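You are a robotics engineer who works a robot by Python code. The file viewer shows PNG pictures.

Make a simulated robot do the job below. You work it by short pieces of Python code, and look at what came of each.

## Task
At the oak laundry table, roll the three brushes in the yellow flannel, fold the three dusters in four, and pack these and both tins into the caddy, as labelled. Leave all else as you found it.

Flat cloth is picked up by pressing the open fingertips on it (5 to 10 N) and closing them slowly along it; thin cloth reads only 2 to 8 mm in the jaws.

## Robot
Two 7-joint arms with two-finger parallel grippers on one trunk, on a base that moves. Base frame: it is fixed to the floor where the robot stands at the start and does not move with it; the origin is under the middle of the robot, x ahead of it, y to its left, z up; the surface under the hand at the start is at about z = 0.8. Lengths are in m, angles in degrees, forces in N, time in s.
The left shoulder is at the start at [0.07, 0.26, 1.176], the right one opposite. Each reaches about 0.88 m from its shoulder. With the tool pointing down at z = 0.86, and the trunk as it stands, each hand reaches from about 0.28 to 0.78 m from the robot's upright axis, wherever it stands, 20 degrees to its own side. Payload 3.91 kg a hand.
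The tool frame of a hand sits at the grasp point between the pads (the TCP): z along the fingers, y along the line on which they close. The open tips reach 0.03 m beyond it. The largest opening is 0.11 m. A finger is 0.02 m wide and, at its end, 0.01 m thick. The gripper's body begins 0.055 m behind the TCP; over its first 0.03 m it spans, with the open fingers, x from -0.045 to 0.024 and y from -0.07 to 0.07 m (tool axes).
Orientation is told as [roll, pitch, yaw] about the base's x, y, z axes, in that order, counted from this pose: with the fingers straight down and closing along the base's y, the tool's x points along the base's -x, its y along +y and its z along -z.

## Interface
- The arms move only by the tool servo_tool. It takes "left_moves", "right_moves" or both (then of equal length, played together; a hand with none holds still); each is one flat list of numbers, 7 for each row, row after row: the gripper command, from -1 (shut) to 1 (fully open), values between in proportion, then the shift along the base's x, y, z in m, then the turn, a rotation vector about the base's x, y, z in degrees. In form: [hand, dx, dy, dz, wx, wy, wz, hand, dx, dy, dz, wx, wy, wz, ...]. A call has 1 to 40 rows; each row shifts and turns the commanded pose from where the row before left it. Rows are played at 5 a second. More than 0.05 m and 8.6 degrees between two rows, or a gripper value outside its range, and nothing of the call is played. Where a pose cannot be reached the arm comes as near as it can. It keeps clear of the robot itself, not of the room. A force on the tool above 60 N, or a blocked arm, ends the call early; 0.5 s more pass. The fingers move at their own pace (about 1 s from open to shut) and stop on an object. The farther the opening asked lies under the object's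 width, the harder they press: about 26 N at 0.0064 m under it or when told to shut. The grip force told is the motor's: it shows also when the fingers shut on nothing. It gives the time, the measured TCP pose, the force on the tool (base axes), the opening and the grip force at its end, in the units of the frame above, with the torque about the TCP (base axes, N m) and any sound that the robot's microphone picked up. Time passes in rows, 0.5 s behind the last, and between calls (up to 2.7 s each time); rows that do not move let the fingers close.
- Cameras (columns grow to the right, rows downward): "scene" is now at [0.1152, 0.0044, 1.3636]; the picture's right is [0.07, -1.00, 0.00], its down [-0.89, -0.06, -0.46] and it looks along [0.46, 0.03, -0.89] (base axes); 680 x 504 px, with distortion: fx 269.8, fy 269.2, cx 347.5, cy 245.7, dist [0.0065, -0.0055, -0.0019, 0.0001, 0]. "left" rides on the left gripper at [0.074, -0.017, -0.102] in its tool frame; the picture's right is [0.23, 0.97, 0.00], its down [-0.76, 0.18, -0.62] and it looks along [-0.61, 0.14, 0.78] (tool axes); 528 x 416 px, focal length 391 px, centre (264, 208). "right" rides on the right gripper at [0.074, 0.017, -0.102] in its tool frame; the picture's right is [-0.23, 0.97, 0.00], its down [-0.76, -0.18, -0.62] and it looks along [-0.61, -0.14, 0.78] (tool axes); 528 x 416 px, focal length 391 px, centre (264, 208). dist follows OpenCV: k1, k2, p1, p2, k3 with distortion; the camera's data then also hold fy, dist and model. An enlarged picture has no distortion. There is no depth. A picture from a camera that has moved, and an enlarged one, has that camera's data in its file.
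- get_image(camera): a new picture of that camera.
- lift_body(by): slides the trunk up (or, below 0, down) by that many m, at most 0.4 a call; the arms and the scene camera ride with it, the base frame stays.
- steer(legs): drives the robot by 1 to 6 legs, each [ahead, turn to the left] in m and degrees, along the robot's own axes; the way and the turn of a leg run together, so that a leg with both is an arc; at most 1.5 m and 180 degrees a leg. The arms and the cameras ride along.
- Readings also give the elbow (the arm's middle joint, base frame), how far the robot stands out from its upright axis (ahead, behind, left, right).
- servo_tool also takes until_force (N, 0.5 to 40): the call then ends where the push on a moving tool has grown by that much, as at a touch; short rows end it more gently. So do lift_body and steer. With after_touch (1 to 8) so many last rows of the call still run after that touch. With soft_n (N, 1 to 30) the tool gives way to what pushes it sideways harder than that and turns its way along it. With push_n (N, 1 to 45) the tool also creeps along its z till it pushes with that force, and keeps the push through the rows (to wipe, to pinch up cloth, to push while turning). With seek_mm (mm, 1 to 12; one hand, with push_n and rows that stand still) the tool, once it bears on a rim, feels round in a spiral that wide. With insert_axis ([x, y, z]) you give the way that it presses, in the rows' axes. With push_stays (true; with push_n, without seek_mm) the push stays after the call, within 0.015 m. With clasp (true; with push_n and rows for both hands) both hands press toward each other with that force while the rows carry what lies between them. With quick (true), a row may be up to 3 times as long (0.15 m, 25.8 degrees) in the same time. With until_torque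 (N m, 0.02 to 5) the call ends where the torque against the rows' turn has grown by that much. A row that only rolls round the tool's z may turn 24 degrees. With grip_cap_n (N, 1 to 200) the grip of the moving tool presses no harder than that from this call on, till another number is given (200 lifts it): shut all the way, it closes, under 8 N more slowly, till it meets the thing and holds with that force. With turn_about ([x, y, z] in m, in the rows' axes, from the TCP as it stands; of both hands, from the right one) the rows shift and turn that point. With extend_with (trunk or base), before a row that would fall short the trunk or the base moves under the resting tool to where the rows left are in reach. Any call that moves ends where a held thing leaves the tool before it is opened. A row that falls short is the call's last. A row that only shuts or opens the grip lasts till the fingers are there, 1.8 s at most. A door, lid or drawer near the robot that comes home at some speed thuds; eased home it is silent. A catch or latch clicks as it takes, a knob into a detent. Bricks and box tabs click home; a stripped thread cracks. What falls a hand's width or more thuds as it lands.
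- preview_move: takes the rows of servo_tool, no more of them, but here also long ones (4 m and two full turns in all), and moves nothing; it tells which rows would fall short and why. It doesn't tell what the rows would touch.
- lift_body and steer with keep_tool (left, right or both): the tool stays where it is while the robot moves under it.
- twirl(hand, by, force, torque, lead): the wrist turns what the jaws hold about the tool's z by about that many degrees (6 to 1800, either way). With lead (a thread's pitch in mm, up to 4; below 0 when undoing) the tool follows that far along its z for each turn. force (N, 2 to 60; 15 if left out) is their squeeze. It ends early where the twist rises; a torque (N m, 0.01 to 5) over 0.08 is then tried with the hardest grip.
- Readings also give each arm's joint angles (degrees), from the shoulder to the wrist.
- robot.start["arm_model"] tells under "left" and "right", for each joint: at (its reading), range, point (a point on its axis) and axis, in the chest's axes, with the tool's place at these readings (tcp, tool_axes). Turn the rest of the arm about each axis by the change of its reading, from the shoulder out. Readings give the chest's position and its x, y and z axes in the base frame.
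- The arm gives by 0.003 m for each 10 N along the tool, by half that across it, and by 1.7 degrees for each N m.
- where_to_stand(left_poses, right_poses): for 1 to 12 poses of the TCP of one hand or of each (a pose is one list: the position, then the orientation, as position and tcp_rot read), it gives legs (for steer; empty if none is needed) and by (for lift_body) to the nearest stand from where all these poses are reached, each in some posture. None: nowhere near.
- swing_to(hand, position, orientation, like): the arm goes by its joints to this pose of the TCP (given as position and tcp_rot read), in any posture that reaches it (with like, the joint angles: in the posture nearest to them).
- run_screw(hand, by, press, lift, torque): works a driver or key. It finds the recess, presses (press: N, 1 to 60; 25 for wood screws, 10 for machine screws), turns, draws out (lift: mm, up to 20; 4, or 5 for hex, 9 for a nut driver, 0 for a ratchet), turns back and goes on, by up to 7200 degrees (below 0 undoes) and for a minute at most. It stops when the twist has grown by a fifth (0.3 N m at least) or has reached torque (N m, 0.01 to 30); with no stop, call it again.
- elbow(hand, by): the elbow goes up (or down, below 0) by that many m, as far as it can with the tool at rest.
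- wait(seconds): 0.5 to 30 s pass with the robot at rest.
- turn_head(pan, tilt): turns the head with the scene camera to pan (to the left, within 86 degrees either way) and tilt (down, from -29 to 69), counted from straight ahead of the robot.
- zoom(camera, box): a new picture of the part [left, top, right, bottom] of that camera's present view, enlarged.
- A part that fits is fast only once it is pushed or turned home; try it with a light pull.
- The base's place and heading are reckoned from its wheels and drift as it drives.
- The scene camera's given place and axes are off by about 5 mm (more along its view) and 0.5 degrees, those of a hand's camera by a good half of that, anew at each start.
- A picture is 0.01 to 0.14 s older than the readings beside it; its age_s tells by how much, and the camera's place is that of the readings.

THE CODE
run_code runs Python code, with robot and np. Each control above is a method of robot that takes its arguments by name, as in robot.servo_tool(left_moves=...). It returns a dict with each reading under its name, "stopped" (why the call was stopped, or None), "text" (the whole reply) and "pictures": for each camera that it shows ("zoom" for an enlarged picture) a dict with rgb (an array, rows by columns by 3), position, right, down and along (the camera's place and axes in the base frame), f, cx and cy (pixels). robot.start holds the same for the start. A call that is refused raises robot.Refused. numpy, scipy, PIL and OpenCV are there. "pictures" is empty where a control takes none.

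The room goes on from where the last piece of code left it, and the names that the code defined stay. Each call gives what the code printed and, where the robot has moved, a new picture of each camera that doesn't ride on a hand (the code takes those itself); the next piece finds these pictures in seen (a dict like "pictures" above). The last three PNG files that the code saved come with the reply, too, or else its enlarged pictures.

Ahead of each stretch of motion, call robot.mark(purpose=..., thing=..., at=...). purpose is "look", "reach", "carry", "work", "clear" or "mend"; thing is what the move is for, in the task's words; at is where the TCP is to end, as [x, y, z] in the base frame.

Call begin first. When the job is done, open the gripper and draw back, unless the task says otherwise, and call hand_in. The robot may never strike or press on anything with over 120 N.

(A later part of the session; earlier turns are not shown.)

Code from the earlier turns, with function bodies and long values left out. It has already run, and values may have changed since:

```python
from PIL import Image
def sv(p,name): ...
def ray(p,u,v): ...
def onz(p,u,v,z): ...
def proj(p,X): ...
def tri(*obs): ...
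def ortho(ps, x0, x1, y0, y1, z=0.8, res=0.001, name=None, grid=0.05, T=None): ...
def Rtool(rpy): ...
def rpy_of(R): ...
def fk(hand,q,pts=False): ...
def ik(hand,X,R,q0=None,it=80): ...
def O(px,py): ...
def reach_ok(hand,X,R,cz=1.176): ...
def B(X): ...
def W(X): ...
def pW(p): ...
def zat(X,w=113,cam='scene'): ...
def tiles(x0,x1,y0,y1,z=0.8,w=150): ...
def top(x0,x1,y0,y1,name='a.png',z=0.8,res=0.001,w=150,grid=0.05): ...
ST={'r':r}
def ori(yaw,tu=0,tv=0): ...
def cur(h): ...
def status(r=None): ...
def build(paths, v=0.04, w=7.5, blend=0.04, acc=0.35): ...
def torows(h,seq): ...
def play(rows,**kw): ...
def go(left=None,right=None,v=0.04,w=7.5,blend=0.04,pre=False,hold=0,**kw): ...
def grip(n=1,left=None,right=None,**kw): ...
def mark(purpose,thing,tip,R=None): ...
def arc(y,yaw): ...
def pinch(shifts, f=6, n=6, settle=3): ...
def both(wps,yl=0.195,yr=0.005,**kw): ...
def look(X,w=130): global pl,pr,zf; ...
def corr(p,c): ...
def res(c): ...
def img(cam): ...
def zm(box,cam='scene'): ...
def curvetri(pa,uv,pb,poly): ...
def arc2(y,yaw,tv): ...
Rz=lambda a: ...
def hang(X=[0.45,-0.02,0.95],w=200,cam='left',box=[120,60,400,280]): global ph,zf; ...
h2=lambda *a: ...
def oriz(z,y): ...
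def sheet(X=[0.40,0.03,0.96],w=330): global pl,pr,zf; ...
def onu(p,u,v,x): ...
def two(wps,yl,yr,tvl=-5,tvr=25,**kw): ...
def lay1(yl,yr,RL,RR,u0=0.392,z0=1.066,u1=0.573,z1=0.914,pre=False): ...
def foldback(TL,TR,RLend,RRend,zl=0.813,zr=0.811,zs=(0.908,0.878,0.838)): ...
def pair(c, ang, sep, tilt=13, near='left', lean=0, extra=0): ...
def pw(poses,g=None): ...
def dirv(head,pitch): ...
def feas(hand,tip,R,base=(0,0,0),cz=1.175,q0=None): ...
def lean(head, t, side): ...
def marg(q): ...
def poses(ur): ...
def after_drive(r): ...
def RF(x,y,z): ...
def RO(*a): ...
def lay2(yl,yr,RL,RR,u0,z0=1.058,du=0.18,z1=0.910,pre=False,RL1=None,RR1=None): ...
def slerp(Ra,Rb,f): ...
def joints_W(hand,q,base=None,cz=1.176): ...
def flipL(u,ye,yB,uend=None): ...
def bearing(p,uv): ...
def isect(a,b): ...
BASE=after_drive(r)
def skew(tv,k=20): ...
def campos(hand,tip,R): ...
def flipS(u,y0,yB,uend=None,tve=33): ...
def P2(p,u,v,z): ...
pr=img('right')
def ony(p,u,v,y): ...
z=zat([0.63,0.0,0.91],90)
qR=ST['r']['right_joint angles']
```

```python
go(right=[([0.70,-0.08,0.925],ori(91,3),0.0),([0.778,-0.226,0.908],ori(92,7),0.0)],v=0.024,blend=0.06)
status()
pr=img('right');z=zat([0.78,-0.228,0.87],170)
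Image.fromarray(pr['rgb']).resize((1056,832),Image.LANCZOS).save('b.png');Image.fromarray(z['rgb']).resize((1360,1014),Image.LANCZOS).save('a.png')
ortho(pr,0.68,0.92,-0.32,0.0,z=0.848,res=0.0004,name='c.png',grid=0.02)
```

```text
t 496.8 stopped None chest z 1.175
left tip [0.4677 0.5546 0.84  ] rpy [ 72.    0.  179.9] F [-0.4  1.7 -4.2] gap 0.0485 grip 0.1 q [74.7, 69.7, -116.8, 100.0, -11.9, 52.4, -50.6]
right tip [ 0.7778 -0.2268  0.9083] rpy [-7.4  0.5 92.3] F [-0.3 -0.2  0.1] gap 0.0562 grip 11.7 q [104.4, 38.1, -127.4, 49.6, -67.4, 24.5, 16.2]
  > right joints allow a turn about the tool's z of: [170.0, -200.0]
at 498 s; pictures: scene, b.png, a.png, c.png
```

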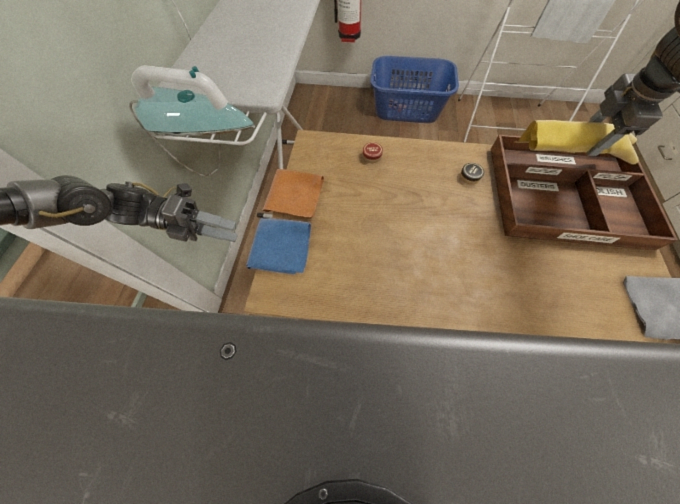

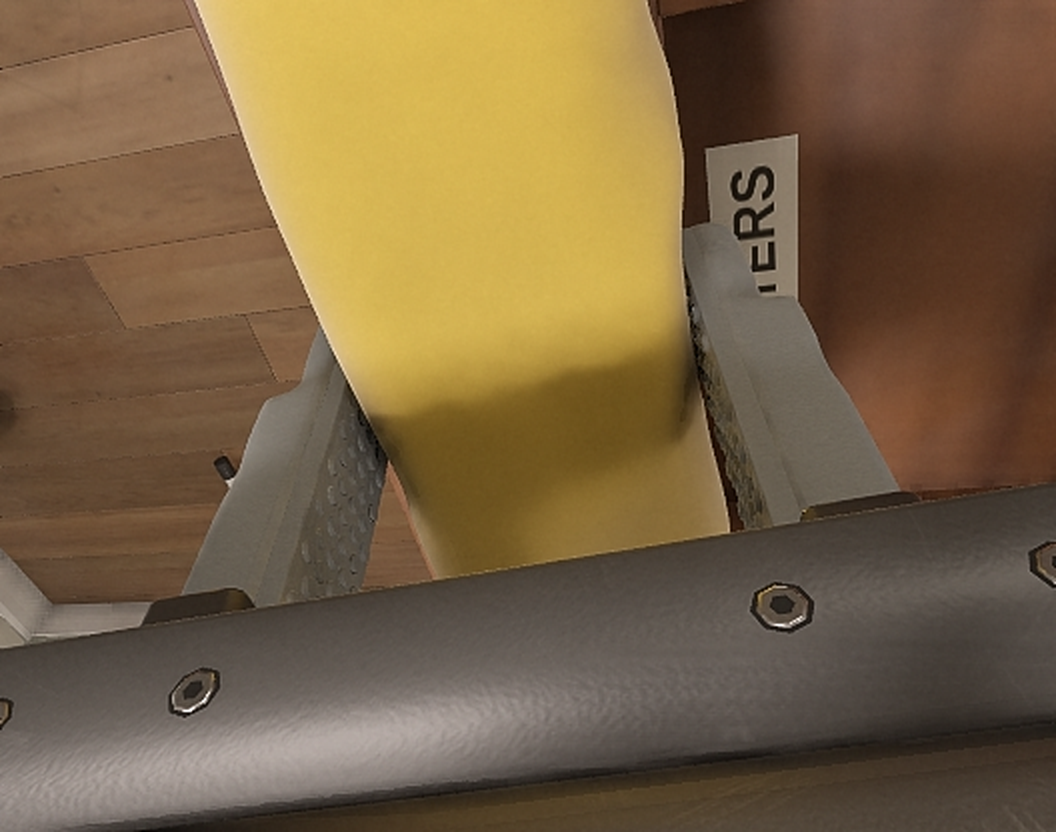

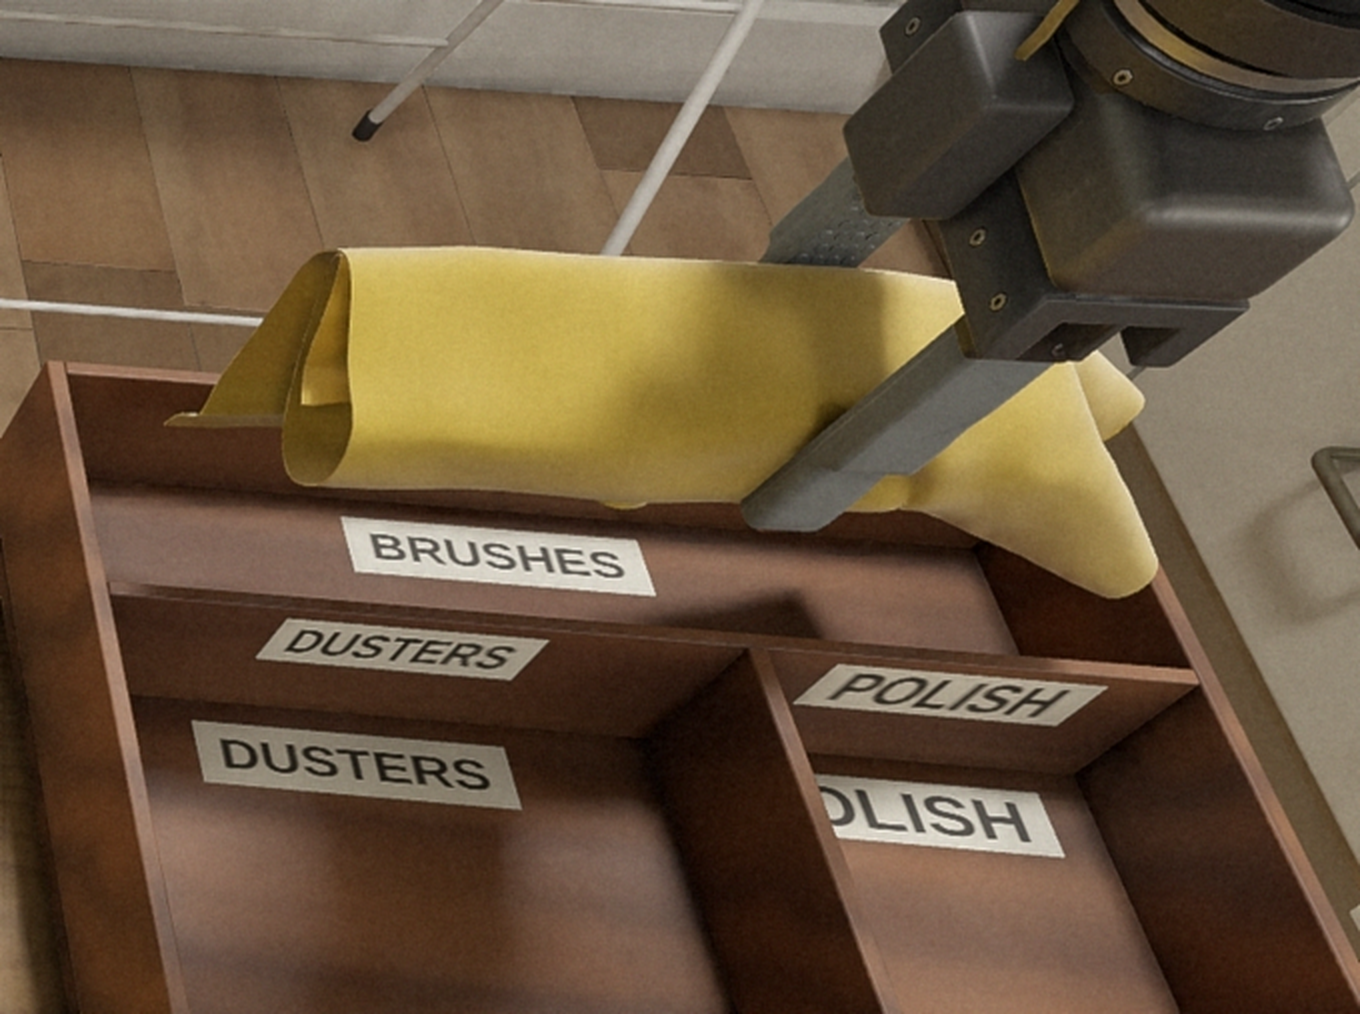

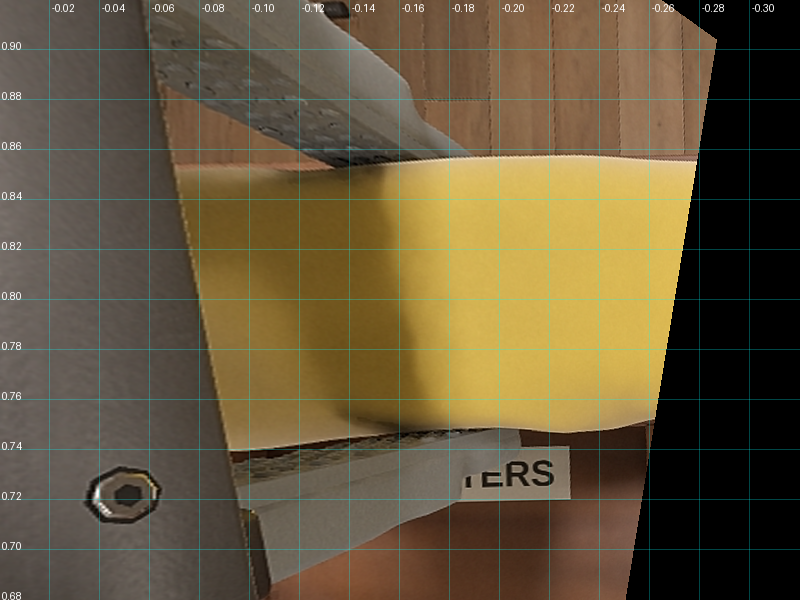

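```python
print(tri((pr,707/2,149/2),(z,505/2,747/2)));print(tri((pr,798/2,135/2),(z,522/2,809/2)))
for zz in(0.805,0.807):
    print(zz,P2(pr,707,149,zz).round(4),P2(z,505,747,zz).round(4),P2(pr,798,135,zz).round(4),P2(z,522,809,zz).round(4))
for zz in(0.846,0.85,0.853):
    print(zz,'far outer',P2(pr,183,0,zz).round(4),P2(pr,241,135,zz).round(4),P2(pr,412,530,zz).round(4),'divs',P2(pr,663,17,zz).round(4),P2(pr,740,2,zz).round(4))
    print('   scene far outer L',P2(z,66,362,zz).round(4),'div',P2(z,110,583,zz).round(4),P2(z,1190,668,zz).round(4),P2(z,748,647,zz).round(4))
p2=zm([60,0,380,160],'right');sv(p2,'a.png')
for nm,uv,zs in (('tailL',(165,422),(0.86,0.87,0.88)),('loopL',(310,485),(0.89,0.90,0.91)),('farL',(340,250),(0.93,0.94)),('nearR',(1125,597),(0.875,0.885,0.895)),('farR',(1143,402),(0.89,0.90,0.91)),('tailmid',(625,507),(0.86,0.87))):
    print(nm,[P2(z,*uv,zz).round(3) for zz in zs])
```

```text
(array([ 0.7393, -0.2114,  0.8055]), [0.0007, 0.0007])
(array([ 0.7137, -0.2116,  0.805 ]), [0.0007, 0.0007])
0.805 [ 0.7399 -0.2107  0.805 ] [ 0.7391 -0.2121  0.805 ] [ 0.7142 -0.2112  0.805 ] [ 0.7131 -0.212   0.805 ]
0.807 [ 0.7399 -0.2114  0.807 ] [ 0.7371 -0.2104  0.807 ] [ 0.7145 -0.2119  0.807 ] [ 0.7113 -0.2103  0.807 ]
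0.846 far outer [ 0.8593 -0.2789  0.846 ] [ 0.8588 -0.2467  0.846 ] [ 0.8556 -0.0958  0.846 ] divs [ 0.7492 -0.2574  0.846 ] [ 0.7327 -0.2578  0.846 ]
   scene far outer L [ 0.8548 -0.0658  0.846 ] div [ 0.7529 -0.0673  0.846 ] [ 0.7591 -0.3935  0.846 ] [ 0.7506 -0.2608  0.846 ]
0.85 far outer [ 0.857  -0.2793  0.85  ] [ 0.8565 -0.2478  0.85  ] [ 0.8534 -0.1     0.85  ] divs [ 0.7492 -0.2583  0.85  ] [ 0.733  -0.2587  0.85  ]
   scene far outer L [ 0.8498 -0.0633  0.85  ] div [ 0.7486 -0.0647  0.85  ] [ 0.7547 -0.3884  0.85  ] [ 0.7464 -0.2568  0.85  ]
0.853 far outer [ 0.8553 -0.2796  0.853 ] [ 0.8547 -0.2486  0.853 ] [ 0.8517 -0.1032  0.853 ] divs [ 0.7492 -0.259   0.853 ] [ 0.7332 -0.2593  0.853 ]
   scene far outer L [ 0.846  -0.0614  0.853 ] div [ 0.7454 -0.0628  0.853 ] [ 0.7515 -0.3846  0.853 ] [ 0.7432 -0.2537  0.853 ]
tailL [array([ 0.812, -0.085,  0.86 ]), array([ 0.8  , -0.078,  0.87 ]), array([ 0.788, -0.072,  0.88 ])]
loopL [array([ 0.754, -0.104,  0.89 ]), array([ 0.742, -0.096,  0.9  ]), array([ 0.73 , -0.088,  0.91 ])]
farL [array([ 0.807, -0.098,  0.93 ]), array([ 0.793, -0.09 ,  0.94 ])]
nearR [array([ 0.754, -0.348,  0.875]), array([ 0.743, -0.335,  0.885]), array([ 0.732, -0.323,  0.895])]
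farR [array([ 0.822, -0.362,  0.89 ]), array([ 0.809, -0.349,  0.9  ]), array([ 0.796, -0.335,  0.91 ])]
tailmid [array([ 0.792, -0.224,  0.86 ]), array([ 0.78 , -0.214,  0.87 ])]
at 498 s; pictures: a.png
```

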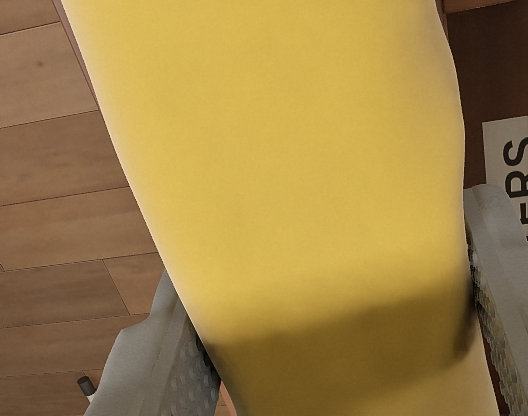

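```python
R=ori(91.5,7)
r=go(right=[([0.797,-0.235,0.876],R,0.0,0.014),([0.799,-0.236,0.848],R,0.0,0.010),([0.8075,-0.236,0.832],R,0.0,0.008),([0.8078,-0.236,0.821],R,0.0,0.006)],blend=0.008,until_force=4)
status()
pr=img('right');z=zat([0.79,-0.228,0.84],150)
Image.fromarray(pr['rgb']).resize((1056,832),Image.LANCZOS).save('b.png');Image.fromarray(z['rgb']).resize((1360,1014),Image.LANCZOS).save('a.png')
```

```text
t 502.1 stopped None chest z 1.1751
left tip [0.468  0.5548 0.8398] rpy [ 72.1   0.  179.9] F [-0.5  1.9 -4.1] gap 0.0485 grip 0.1 q [74.7, 69.6, -116.8, 100.0, -11.8, 52.4, -50.6]
right tip [ 0.8082 -0.2358  0.8205] rpy [-6.8  0.3 91.1] F [0.  0.2 0.3] gap 0.0562 grip 11.5 q [88.5, 25.8, -141.3, 21.5, -53.9, 44.5, 17.4]
  > right joints allow a turn about the tool's z of: [150.0, -190.0]
at 502 s; pictures: scene, b.png, a.png
```

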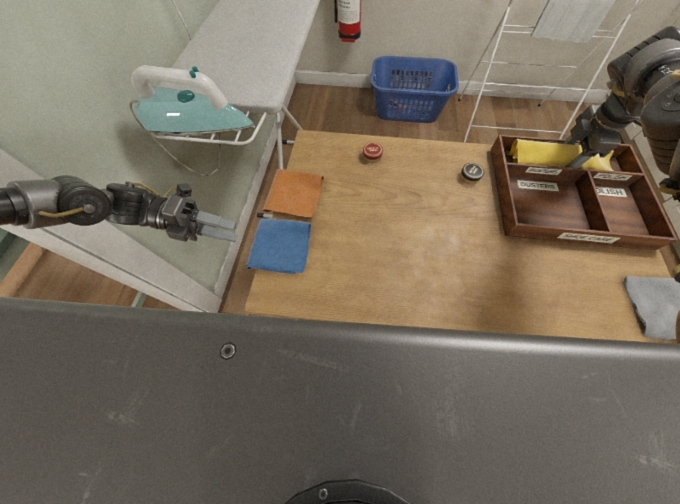

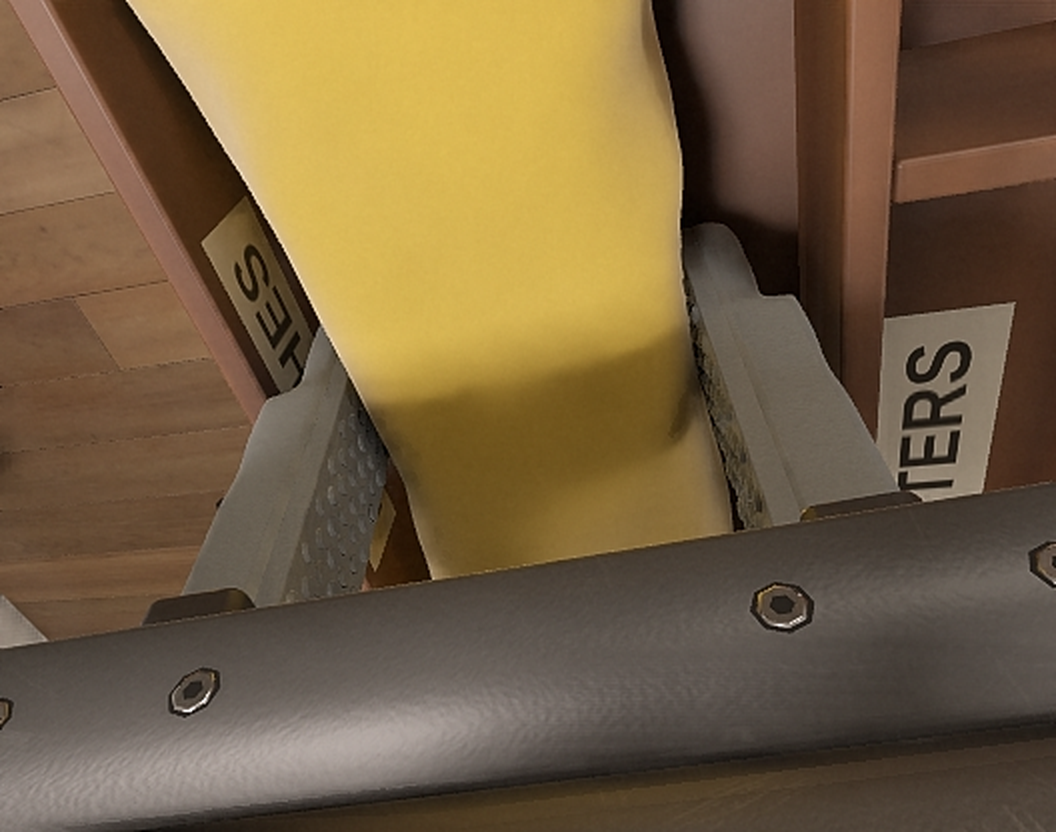

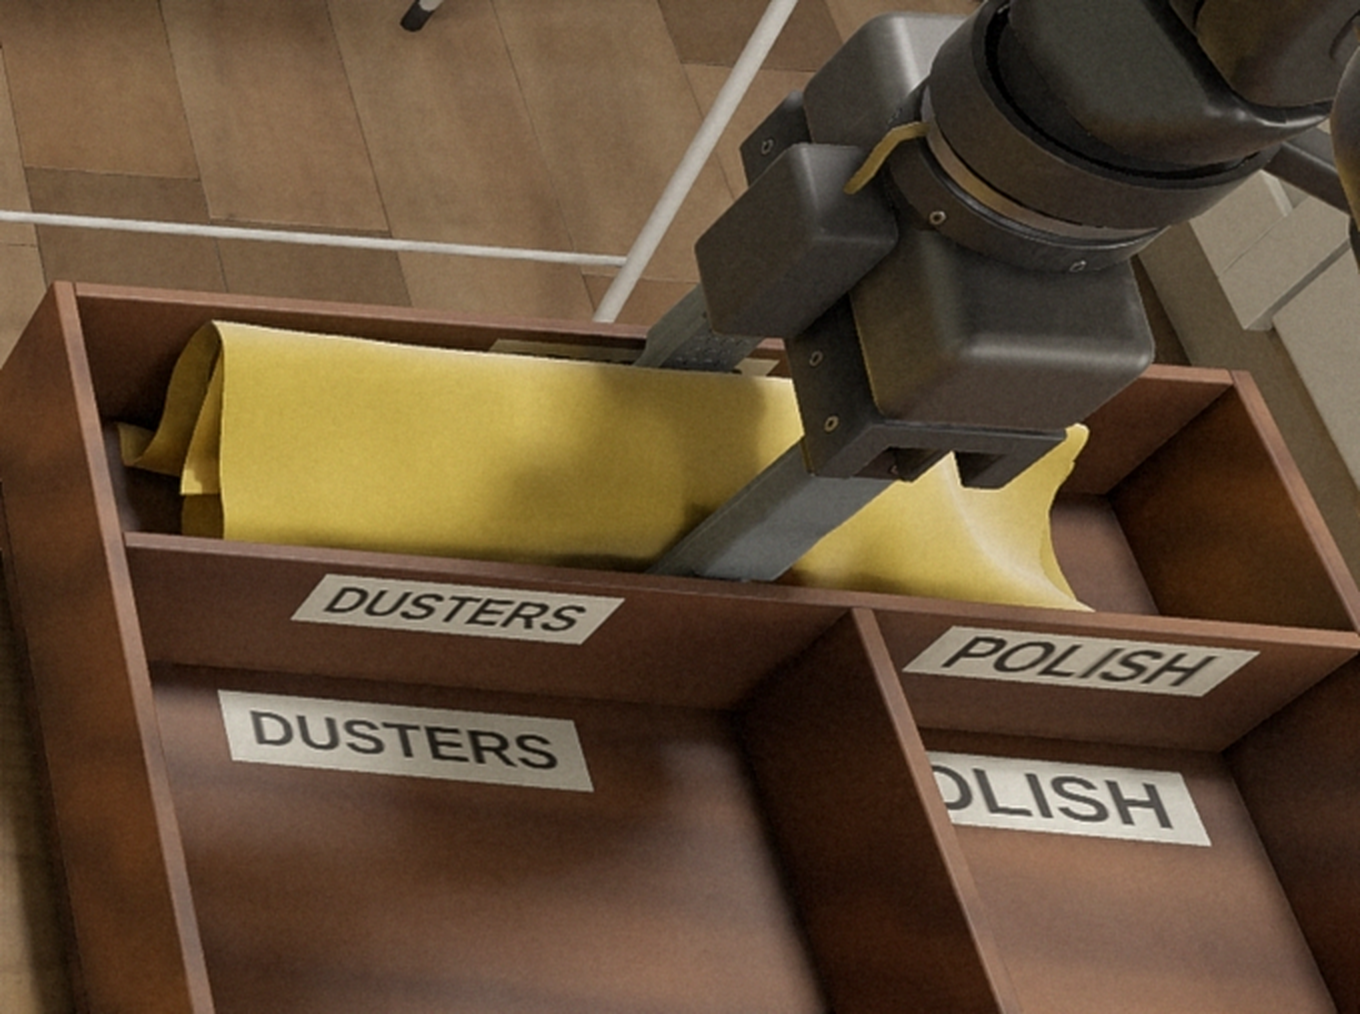

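```python
for zz in(0.846,0.848,0.85):
    print(zz,'near wall inner',P2(pr,847,0,zz).round(4),P2(pr,840,370,zz).round(4),'outer',P2(pr,884,320,zz).round(4),'far inner',P2(pr,48,0,zz).round(4),P2(pr,268,397,zz).round(4),'outer',P2(pr,255,420,zz).round(4))
print(tri((pr,897/2,160/2),(z,873/2,608/2)),tri((pr,893/2,201/2),(z,856/2,607/2)))
X,Rr=cur('right')
for nm,pt in dict(near_step=[0.01,1,-0.022],far_step=[0.01,-1,-0.022]).items():
    for t in(0.0155,):
        Pq=X+Rr@np.array([pt[0],pt[1]*(0.0281+t),pt[2]]);print(nm,Pq.round(4),proj(pr,Pq)*2)
```

```text
0.846 near wall inner [ 0.7562 -0.2836  0.846 ] [ 0.7551 -0.2298  0.846 ] outer [ 0.7492 -0.2384  0.846 ] far inner [ 0.8547 -0.3019  0.846 ] [ 0.8529 -0.2358  0.846 ] outer [ 0.8579 -0.2309  0.846 ]
0.848 near wall inner [ 0.7566 -0.284   0.848 ] [ 0.7555 -0.2313  0.848 ] outer [ 0.7497 -0.2397  0.848 ] far inner [ 0.8532 -0.3021  0.848 ] [ 0.8515 -0.2372  0.848 ] outer [ 0.8563 -0.2324  0.848 ]
0.85 near wall inner [ 0.7569 -0.2845  0.85  ] [ 0.7559 -0.2328  0.85  ] outer [ 0.7502 -0.2411  0.85  ] far inner [ 0.8517 -0.3022  0.85  ] [ 0.85   -0.2386  0.85  ] outer [ 0.8547 -0.2339  0.85  ]
(array([ 0.7493, -0.2644,  0.8479]), [0.0006, 0.0006]) (array([ 0.7491, -0.2593,  0.8483]), [0.001, 0.001])
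near_step [ 0.7625 -0.2466  0.8372] [[782.7745 254.5966]]
far_step [ 0.8491 -0.2449  0.8476] [[263.218  358.9404]]
at 502 s; pictures: none, as the robot has not moved
```

```python
mark('clear','flannel roll with the brushes',[0.795,-0.232,0.90],ori(91,7))
grip(1,right=0.0645)
status()
go(right=[([0.8062,-0.2358,0.836],ori(91.2,7),0.068,0.006),([0.8035,-0.2358,0.86],ori(91.2,7),0.072,0.010),([0.79,-0.225,0.90],ori(91,7),0.074,0.02)],blend=0.01)
status()
pr=img('right');z=zat([0.79,-0.228,0.84],150)
Image.fromarray(pr['rgb']).resize((1056,832),Image.LANCZOS).save('b.png');Image.fromarray(z['rgb']).resize((1360,1014),Image.LANCZOS).save('a.png')
```

```text
t 502.9 stopped None chest z 1.1751
left tip [0.4678 0.5549 0.8398] rpy [ 72.1   0.  179.9] F [-0.3  1.8 -4.1] gap 0.0485 grip 0.1 q [74.6, 69.6, -116.8, 100.0, -11.8, 52.4, -50.6]
right tip [ 0.8085 -0.2357  0.8203] rpy [-6.8  0.3 91.1] F [0.  0.  0.8] gap 0.0642 grip 0.0 q [88.4, 25.7, -141.7, 21.3, -53.6, 44.8, 17.7]
  > right joints allow a turn about the tool's z of: [150.0, -190.0]
t 505.0 stopped None chest z 1.1751
left tip [0.4677 0.5549 0.8399] rpy [ 72.1   0.  179.9] F [-0.4  1.9 -4.1] gap 0.0485 grip 0.1 q [74.6, 69.6, -116.8, 100.0, -11.8, 52.4, -50.6]
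right tip [ 0.7894 -0.225   0.9002] rpy [-7.   0.2 91.2] F [-0.1 -0.3  0.9] gap 0.0732 grip 0.1 q [101.2, 34.5, -127.4, 41.0, -68.1, 27.7, 13.6]
  > right joints allow a turn about the tool's z of: [180.0, -200.0]
at 505 s; pictures: scene, b.png, a.png
```

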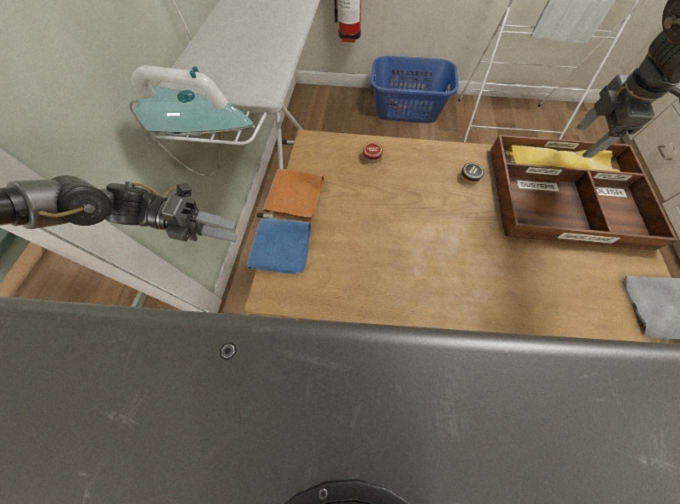

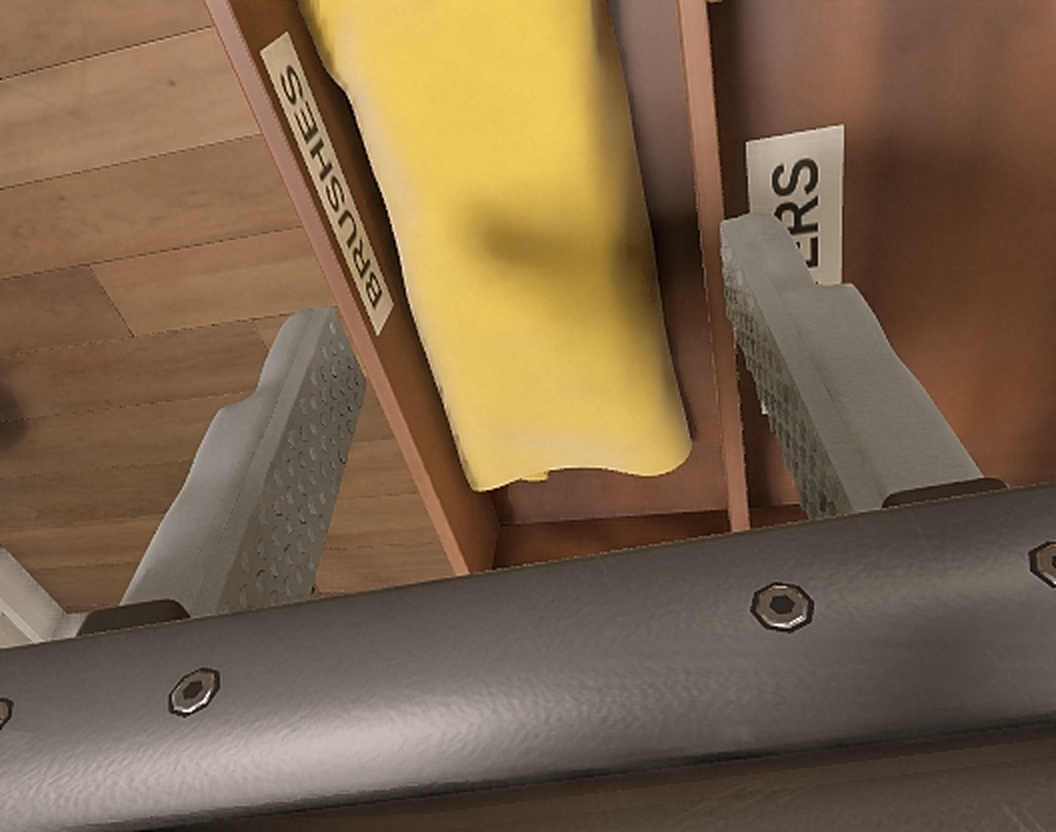

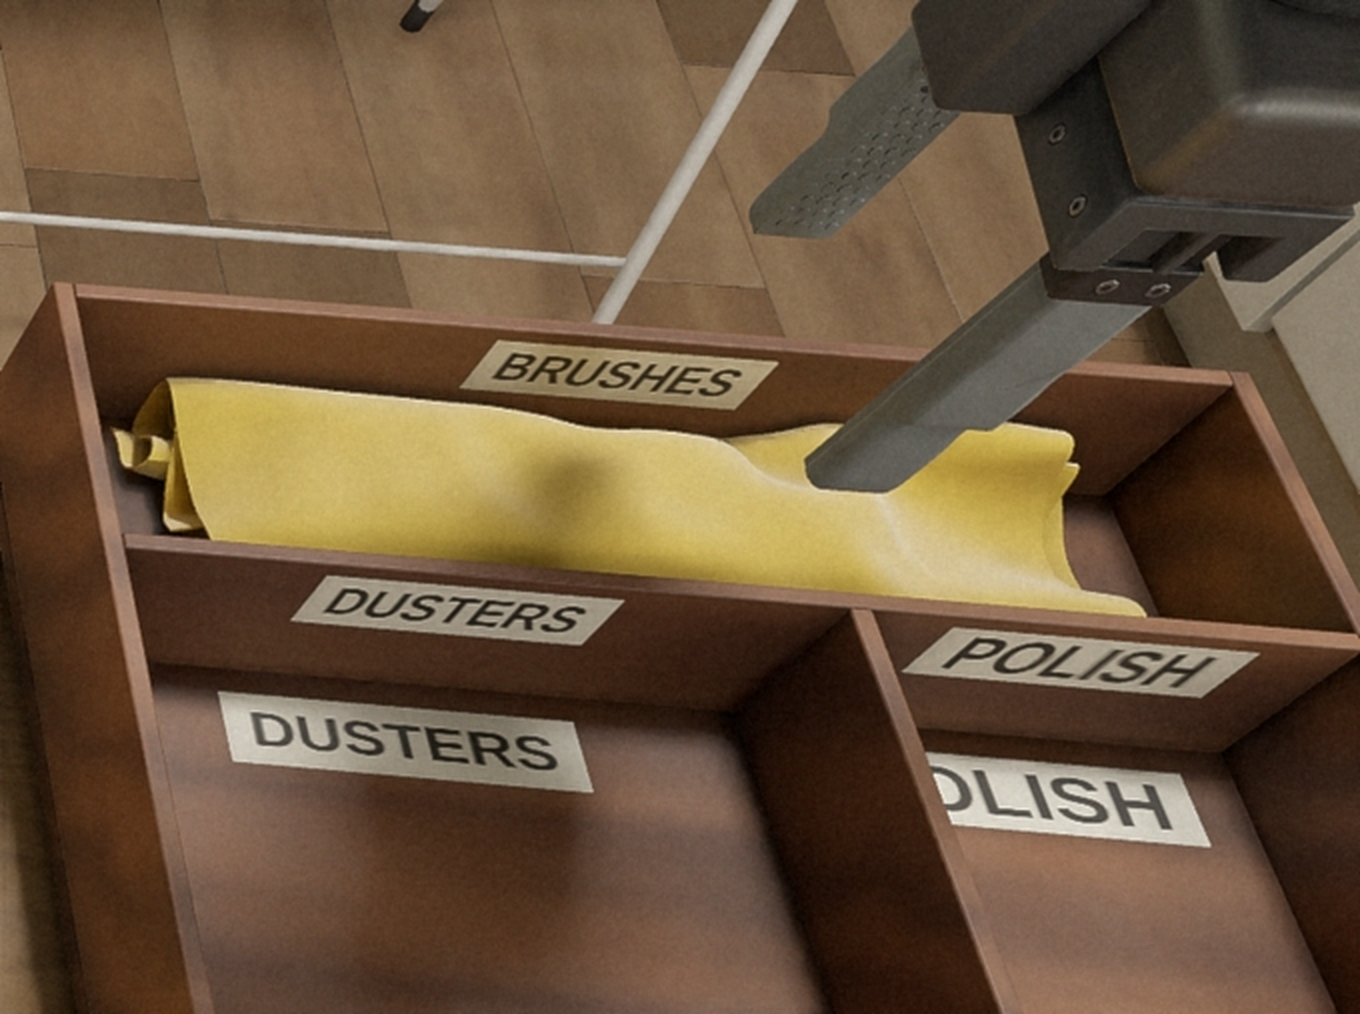

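```python
zk=zat([0.735,0.012,0.82],60);zr_=zat([0.775,0.275,0.82],60)
a=ortho(zk,0.68,0.79,-0.04,0.07,z=0.83,res=0.0002,name='a.png',grid=0.01);A=np.array(Image.open('a.png'))
ortho(zr_,0.72,0.83,0.22,0.33,z=0.83,res=0.0002,name='b.png',grid=0.01);Bm=np.array(Image.open('b.png'))
h=min(A.shape[0],Bm.shape[0]);Image.fromarray(np.hstack([A[:h],Bm[:h]])).save('a.png')
Image.fromarray(np.hstack([zk['rgb'],zr_['rgb']])).save('b.png')
qR=ST['r']['right_joint angles']
for nm,tip,R in [('black',[0.735,0.012,0.808],ori(70)),('red',[0.775,0.275,0.808],ori(110,8,5)),('red',[0.775,0.275,0.808],lean(25,10,90)),('red',[0.775,0.275,0.808],lean(25,8,90)),
  ('pf',[0.705,-0.33,0.813],ori(45)),('pf',[0.705,-0.33,0.813],ori(0)),('pn',[0.62,-0.33,0.813],ori(0)),('pn',[0.62,-0.33,0.813],lean(0,9,90))]:
    q,e=feas('right',tip,R,BASE,1.176,qR);print(nm,q,e,marg(q))
```

```text
black [  90.   24. -108.   64.  -73.    8.   65.] 0.0 11
red [  88.  -13. -120.   29.  -63.   20.   35.] 0.0 10
red [  88.  -13. -119.   32.  -63.   18.   31.] 0.0 10
red [  87.  -17. -127.   23.  -63.   28.   29.] 0.0001 6
pf [  89.   42. -122.   29.  -71.   28.   41.] 0.0 13
pf [  86.   39. -115.   19.  -76.   25.   78.] 0.0002 4
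pn [  89.   64. -105.   68.  -75.    6.   99.] 0.0001 9
pn [ 100.   70. -122.   82.  -60.    4.   16.] 0.0002 24
at 505 s; pictures: a.png, b.png
```

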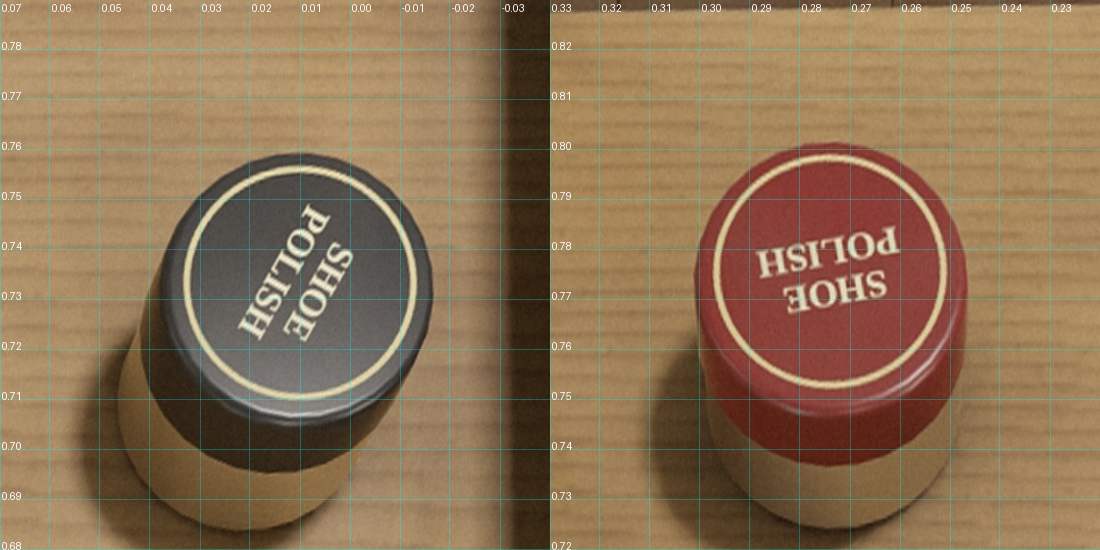

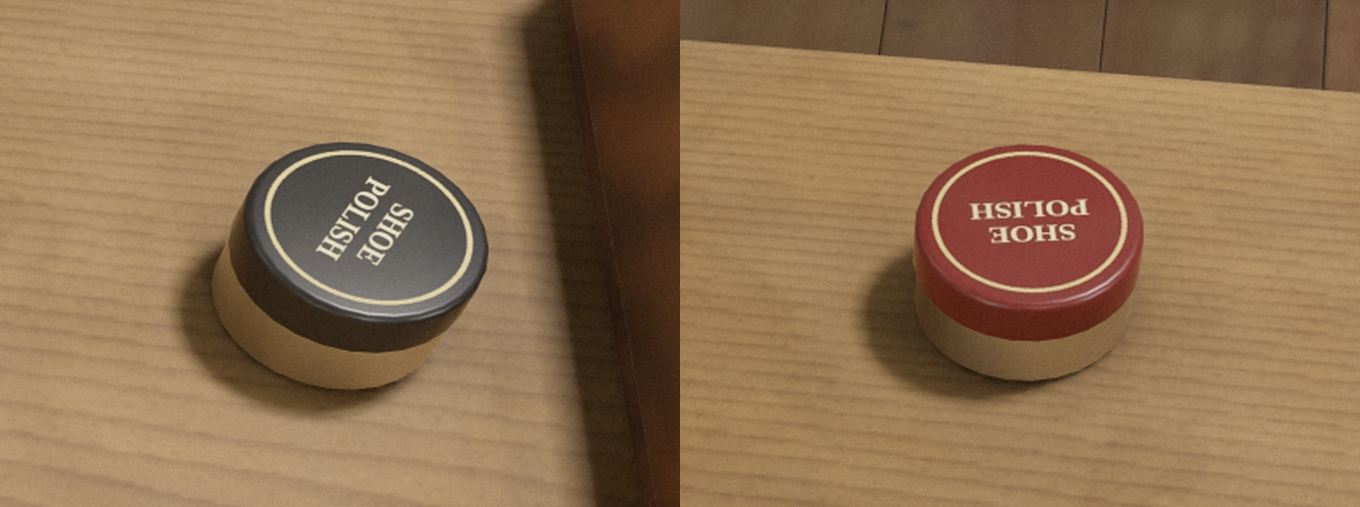

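```python
Rk=Rz(10)@ori(0,10);Rp=Rz(0)@ori(0,10);Rred=Rz(28)@ori(0,10)
q=qR
for nm,tip,R in [('black',[0.7395,0.008,0.807],Rk),('pf',[0.705,-0.328,0.813],Rp),('red',[0.782,0.275,0.807],Rred),('red',[0.782,0.275,0.88],Rred),('pn',[0.627,-0.328,0.813],Rp)]:
    q,e=feas('right',tip,R,BASE,1.176,q);print(nm,q,e,marg(q))
go(right=[([0.745,-0.04,0.90],Rz(25)@ori(0,10),0.08),([0.736,0.008,0.86],Rk,0.08),([0.7395,0.008,0.807],Rk,0.08),([0.73,0.0,0.89],Rk),([0.70,-0.32,0.89],Rp),([0.705,-0.328,0.813],Rp),([0.70,-0.32,0.89],Rp),([0.775,0.27,0.88],Rred),([0.782,0.275,0.807],Rred)],pre=True)
```

```text
black [ 84.  32. -95.  76. -73.  -9. 127.] 0.0002 11
pf [ 85.  57. -99.  55. -68.   5.  93.] 0.0001 16
red [  85.  -18. -119.   16.  -66.   22.  108.] 0.0002 1
red [  91.  -17. -105.   16.  -77.   13.  101.] 0.0002 1
pn [ 77.  72. -87.  79. -71.  -4. 100.] 0.0002 13
41 rows: every row is in reach
at 505 s; pictures: scene
```

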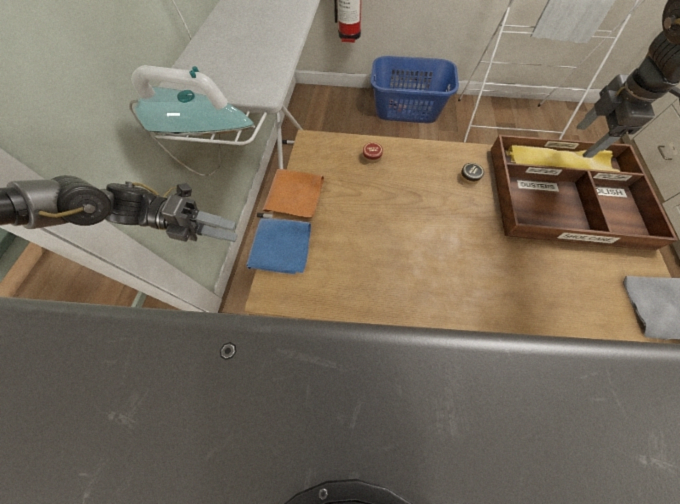

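```python
mark('reach','black tin',[0.7395,0.008,0.807],Rk)
go(right=[([0.745,-0.05,0.90],Rz(25)@ori(0,10),0.08),([0.733,0.008,0.865],Rk,0.08),([0.7395,0.008,0.807],Rk,0.078,0.025)],blend=0.03,w=8.3)
status()
pr=img('right');Image.fromarray(pr['rgb']).save('b.png')
if not ST['r']['stopped'] and np.linalg.norm(ST['r']['right_ft_force'])<5:
    grip(1,right=0.0,grip_cap_n=15);status()
pr=img('right');Image.fromarray(pr['rgb']).save('a.png')
```

```text
t 508.2 stopped None chest z 1.1772
left tip [0.4678 0.555  0.8399] rpy [ 72.1   0.  179.9] F [-0.5  1.7 -4. ] gap 0.0485 grip 0.1 q [74.4, 69.5, -116.8, 99.7, -11.6, 52.4, -50.7]
right tip [0.74   0.0081 0.8065] rpy [  0.  -10.2   9.9] F [ 0.2 -0.2  0.9] gap 0.0792 grip 0.0 q [89.7, 31.5, -107.2, 78.6, -65.3, -3.7, 131.6]
  > right joints allow a turn about the tool's z of: [50.0, -320.0]
t 510.0 stopped None chest z 1.1772
left tip [0.4678 0.5549 0.8399] rpy [ 72.1   0.  179.9] F [-0.4  1.8 -4.1] gap 0.0485 grip 0.0 q [74.4, 69.5, -116.8, 99.7, -11.6, 52.4, -50.7]
right tip [0.7396 0.0082 0.8069] rpy [  0.  -10.2   9.9] F [ 0.1 -0.3  1.4] gap 0.0549 grip 15.1 q [89.7, 31.5, -107.1, 78.8, -65.4, -3.7, 131.7]
  > right joints allow a turn about the tool's z of: [50.0, -320.0]
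at 510 s; pictures: scene, b.png, a.png
```

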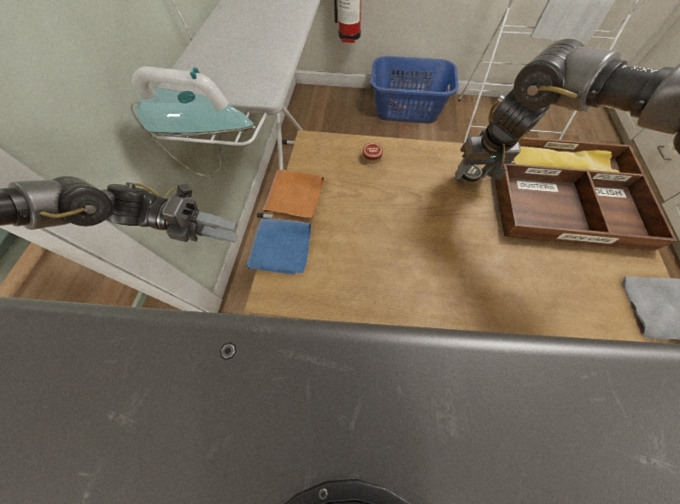

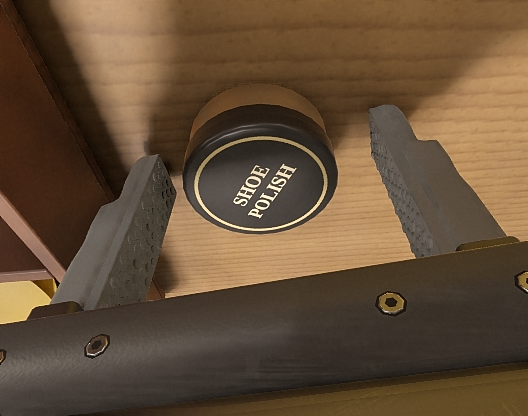

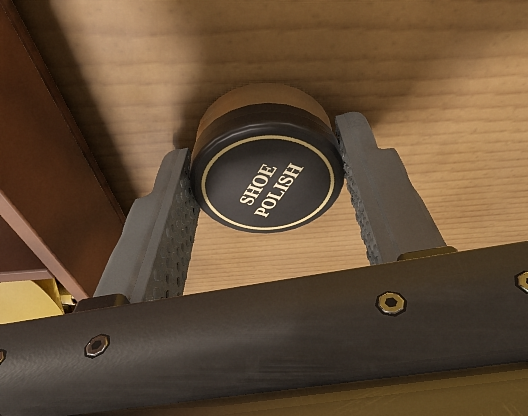

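```python
mark('carry','black tin',[0.706,-0.328,0.8125],Rp)
go(right=[([0.735,0.006,0.89],Rk,0.0,0.03),([0.70,-0.328,0.895],Rp,0.0),([0.706,-0.328,0.835],Rp,0.0,0.025),([0.706,-0.328,0.8125],Rp,0.0,0.01)],blend=0.035)
status()
pr=img('right');Image.fromarray(pr['rgb']).save('a.png')
```

```text
t 513.7 stopped None chest z 1.1754
left tip [0.4679 0.5548 0.84  ] rpy [ 72.1   0.  179.9] F [-0.4  1.7 -4.1] gap 0.0485 grip 0.1 q [74.6, 69.6, -116.8, 100.0, -11.8, 52.4, -50.6]
right tip [ 0.7061 -0.3284  0.8128] rpy [ 0.1 -9.9  0.2] F [ 0.2 -0.3  1.6] gap 0.0549 grip 15.1 q [93.1, 56.6, -117.0, 58.3, -59.7, 12.6, 99.8]
  > right joints allow a turn about the tool's z of: [80.0, -280.0]
at 514 s; pictures: scene, a.png
```

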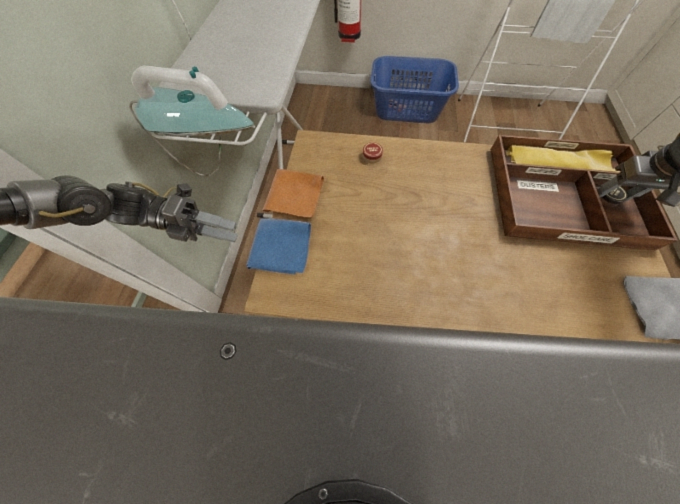

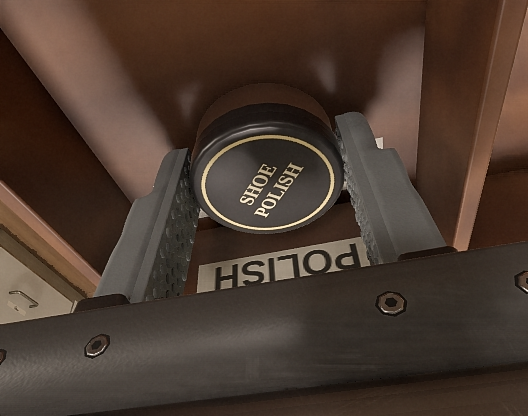

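```python
mark('clear','black tin',[0.697,-0.325,0.88],Rp)
grip(1,right=0.072)
go(right=[([0.698,-0.328,0.865],Rp,0.074,0.03)],blend=0.03) if False else None
Rred=Rz(28)@ori(0,14)
tipR=np.array([0.7795,0.2725,0.8075])+0.013*np.tan(np.radians(14))*np.array([np.cos(np.radians(28)),np.sin(np.radians(28)),0])
mark('reach','red tin',tipR,Rred)
go(right=[([0.695,-0.328,0.892],Rp,0.074,0.03),([0.715,0.05,0.905],Rz(18)@ori(0,13),0.08,0.048),(tipR-0.055*Rred[:,2],Rred,0.08,0.045),(tipR,Rred,0.08,0.022)],blend=0.035,v=0.048)
status()
pr=img('right');Image.fromarray(pr['rgb']).save('b.png')
if not ST['r']['stopped'] and np.linalg.norm(ST['r']['right_ft_force'])<5 and np.linalg.norm(cur('right')[0]-tipR)<0.004:
    grip(1,right=0.0,grip_cap_n=15);status()
pr=img('right');Image.fromarray(pr['rgb']).save('a.png')
```

```text
t 518.7 stopped None chest z 1.1752
left tip [0.4679 0.5551 0.8398] rpy [ 72.1   0.  179.9] F [-0.5  1.6 -4.2] gap 0.0485 grip 0.1 q [74.7, 69.6, -116.8, 100.0, -11.8, 52.4, -50.6]
right tip [0.7823 0.2743 0.8079] rpy [ -0.1 -14.2  27.7] F [0.3 0.1 1.4] gap 0.0779 grip 0.1 q [88.5, -6.8, -113.7, 42.7, -59.9, 8.8, 121.2]
  > right joints allow a turn about the tool's z of: [200.0, -320.0]
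t 520.8 stopped None chest z 1.1752
left tip [0.4679 0.5551 0.8398] rpy [ 72.1   0.  179.9] F [-0.5  1.6 -4.3] gap 0.0485 grip 0.1 q [74.6, 69.6, -116.8, 100.0, -11.8, 52.4, -50.6]
right tip [0.7815 0.2749 0.8075] rpy [ -0.1 -14.2  27.7] F [0.7 0.1 1.5] gap 0.0549 grip 14.5 q [88.4, -6.8, -113.5, 42.9, -60.0, 8.5, 121.3]
  > right joints allow a turn about the tool's z of: [200.0, -320.0]
at 521 s; pictures: scene, b.png, a.png
```

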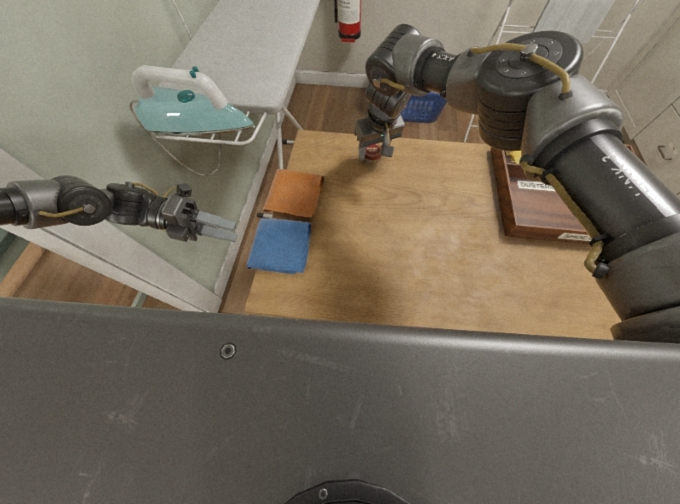

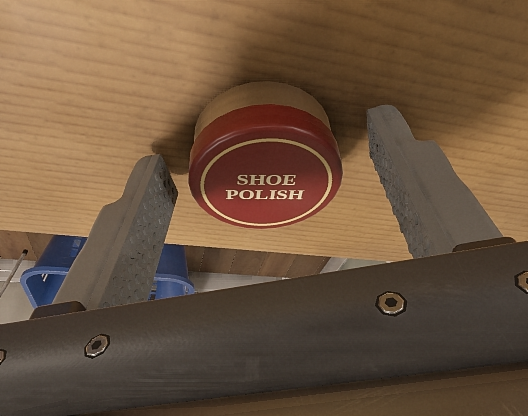

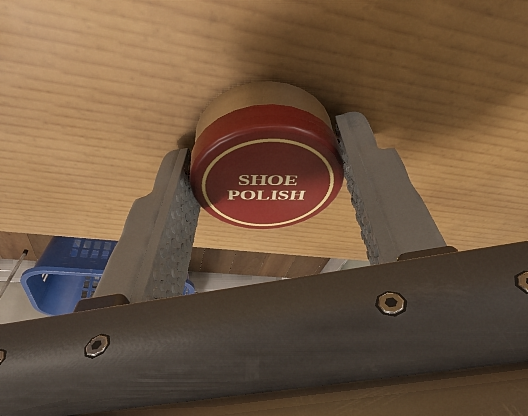

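```python
Rp2=ori(0,14)
mark('carry','red tin',[0.632,-0.328,0.813],Rp2)
go(right=[([0.765,0.26,0.885],Rred,0.0,0.03),([0.625,-0.328,0.897],Rp2,0.0,0.048),([0.632,-0.328,0.838],Rp2,0.0,0.025),([0.632,-0.328,0.8128],Rp2,0.0,0.01)],blend=0.04,v=0.048)
status()
pr=img('right');Image.fromarray(pr['rgb']).save('a.png')
pl=img('left');Image.fromarray(pl['rgb']).resize((1056,832),Image.LANCZOS).save('b.png')
```

```text
t 525.6 stopped None chest z 1.1751
left tip [0.4677 0.555  0.8399] rpy [ 72.1   0.  179.9] F [-0.5  1.7 -4.2] gap 0.0485 grip 0.1 q [74.7, 69.6, -116.8, 100.0, -11.8, 52.4, -50.6]
right tip [ 0.633  -0.3285  0.8137] rpy [  0.1 -14.    0.1] F [0.7 0.4 3. ] gap 0.0549 grip 15.7 q [95.7, 73.0, -114.8, 83.9, -57.4, 0.1, 105.4]
  > right joints allow a turn about the tool's z of: [70.0, -280.0]
at 526 s; pictures: scene, a.png, b.png
```

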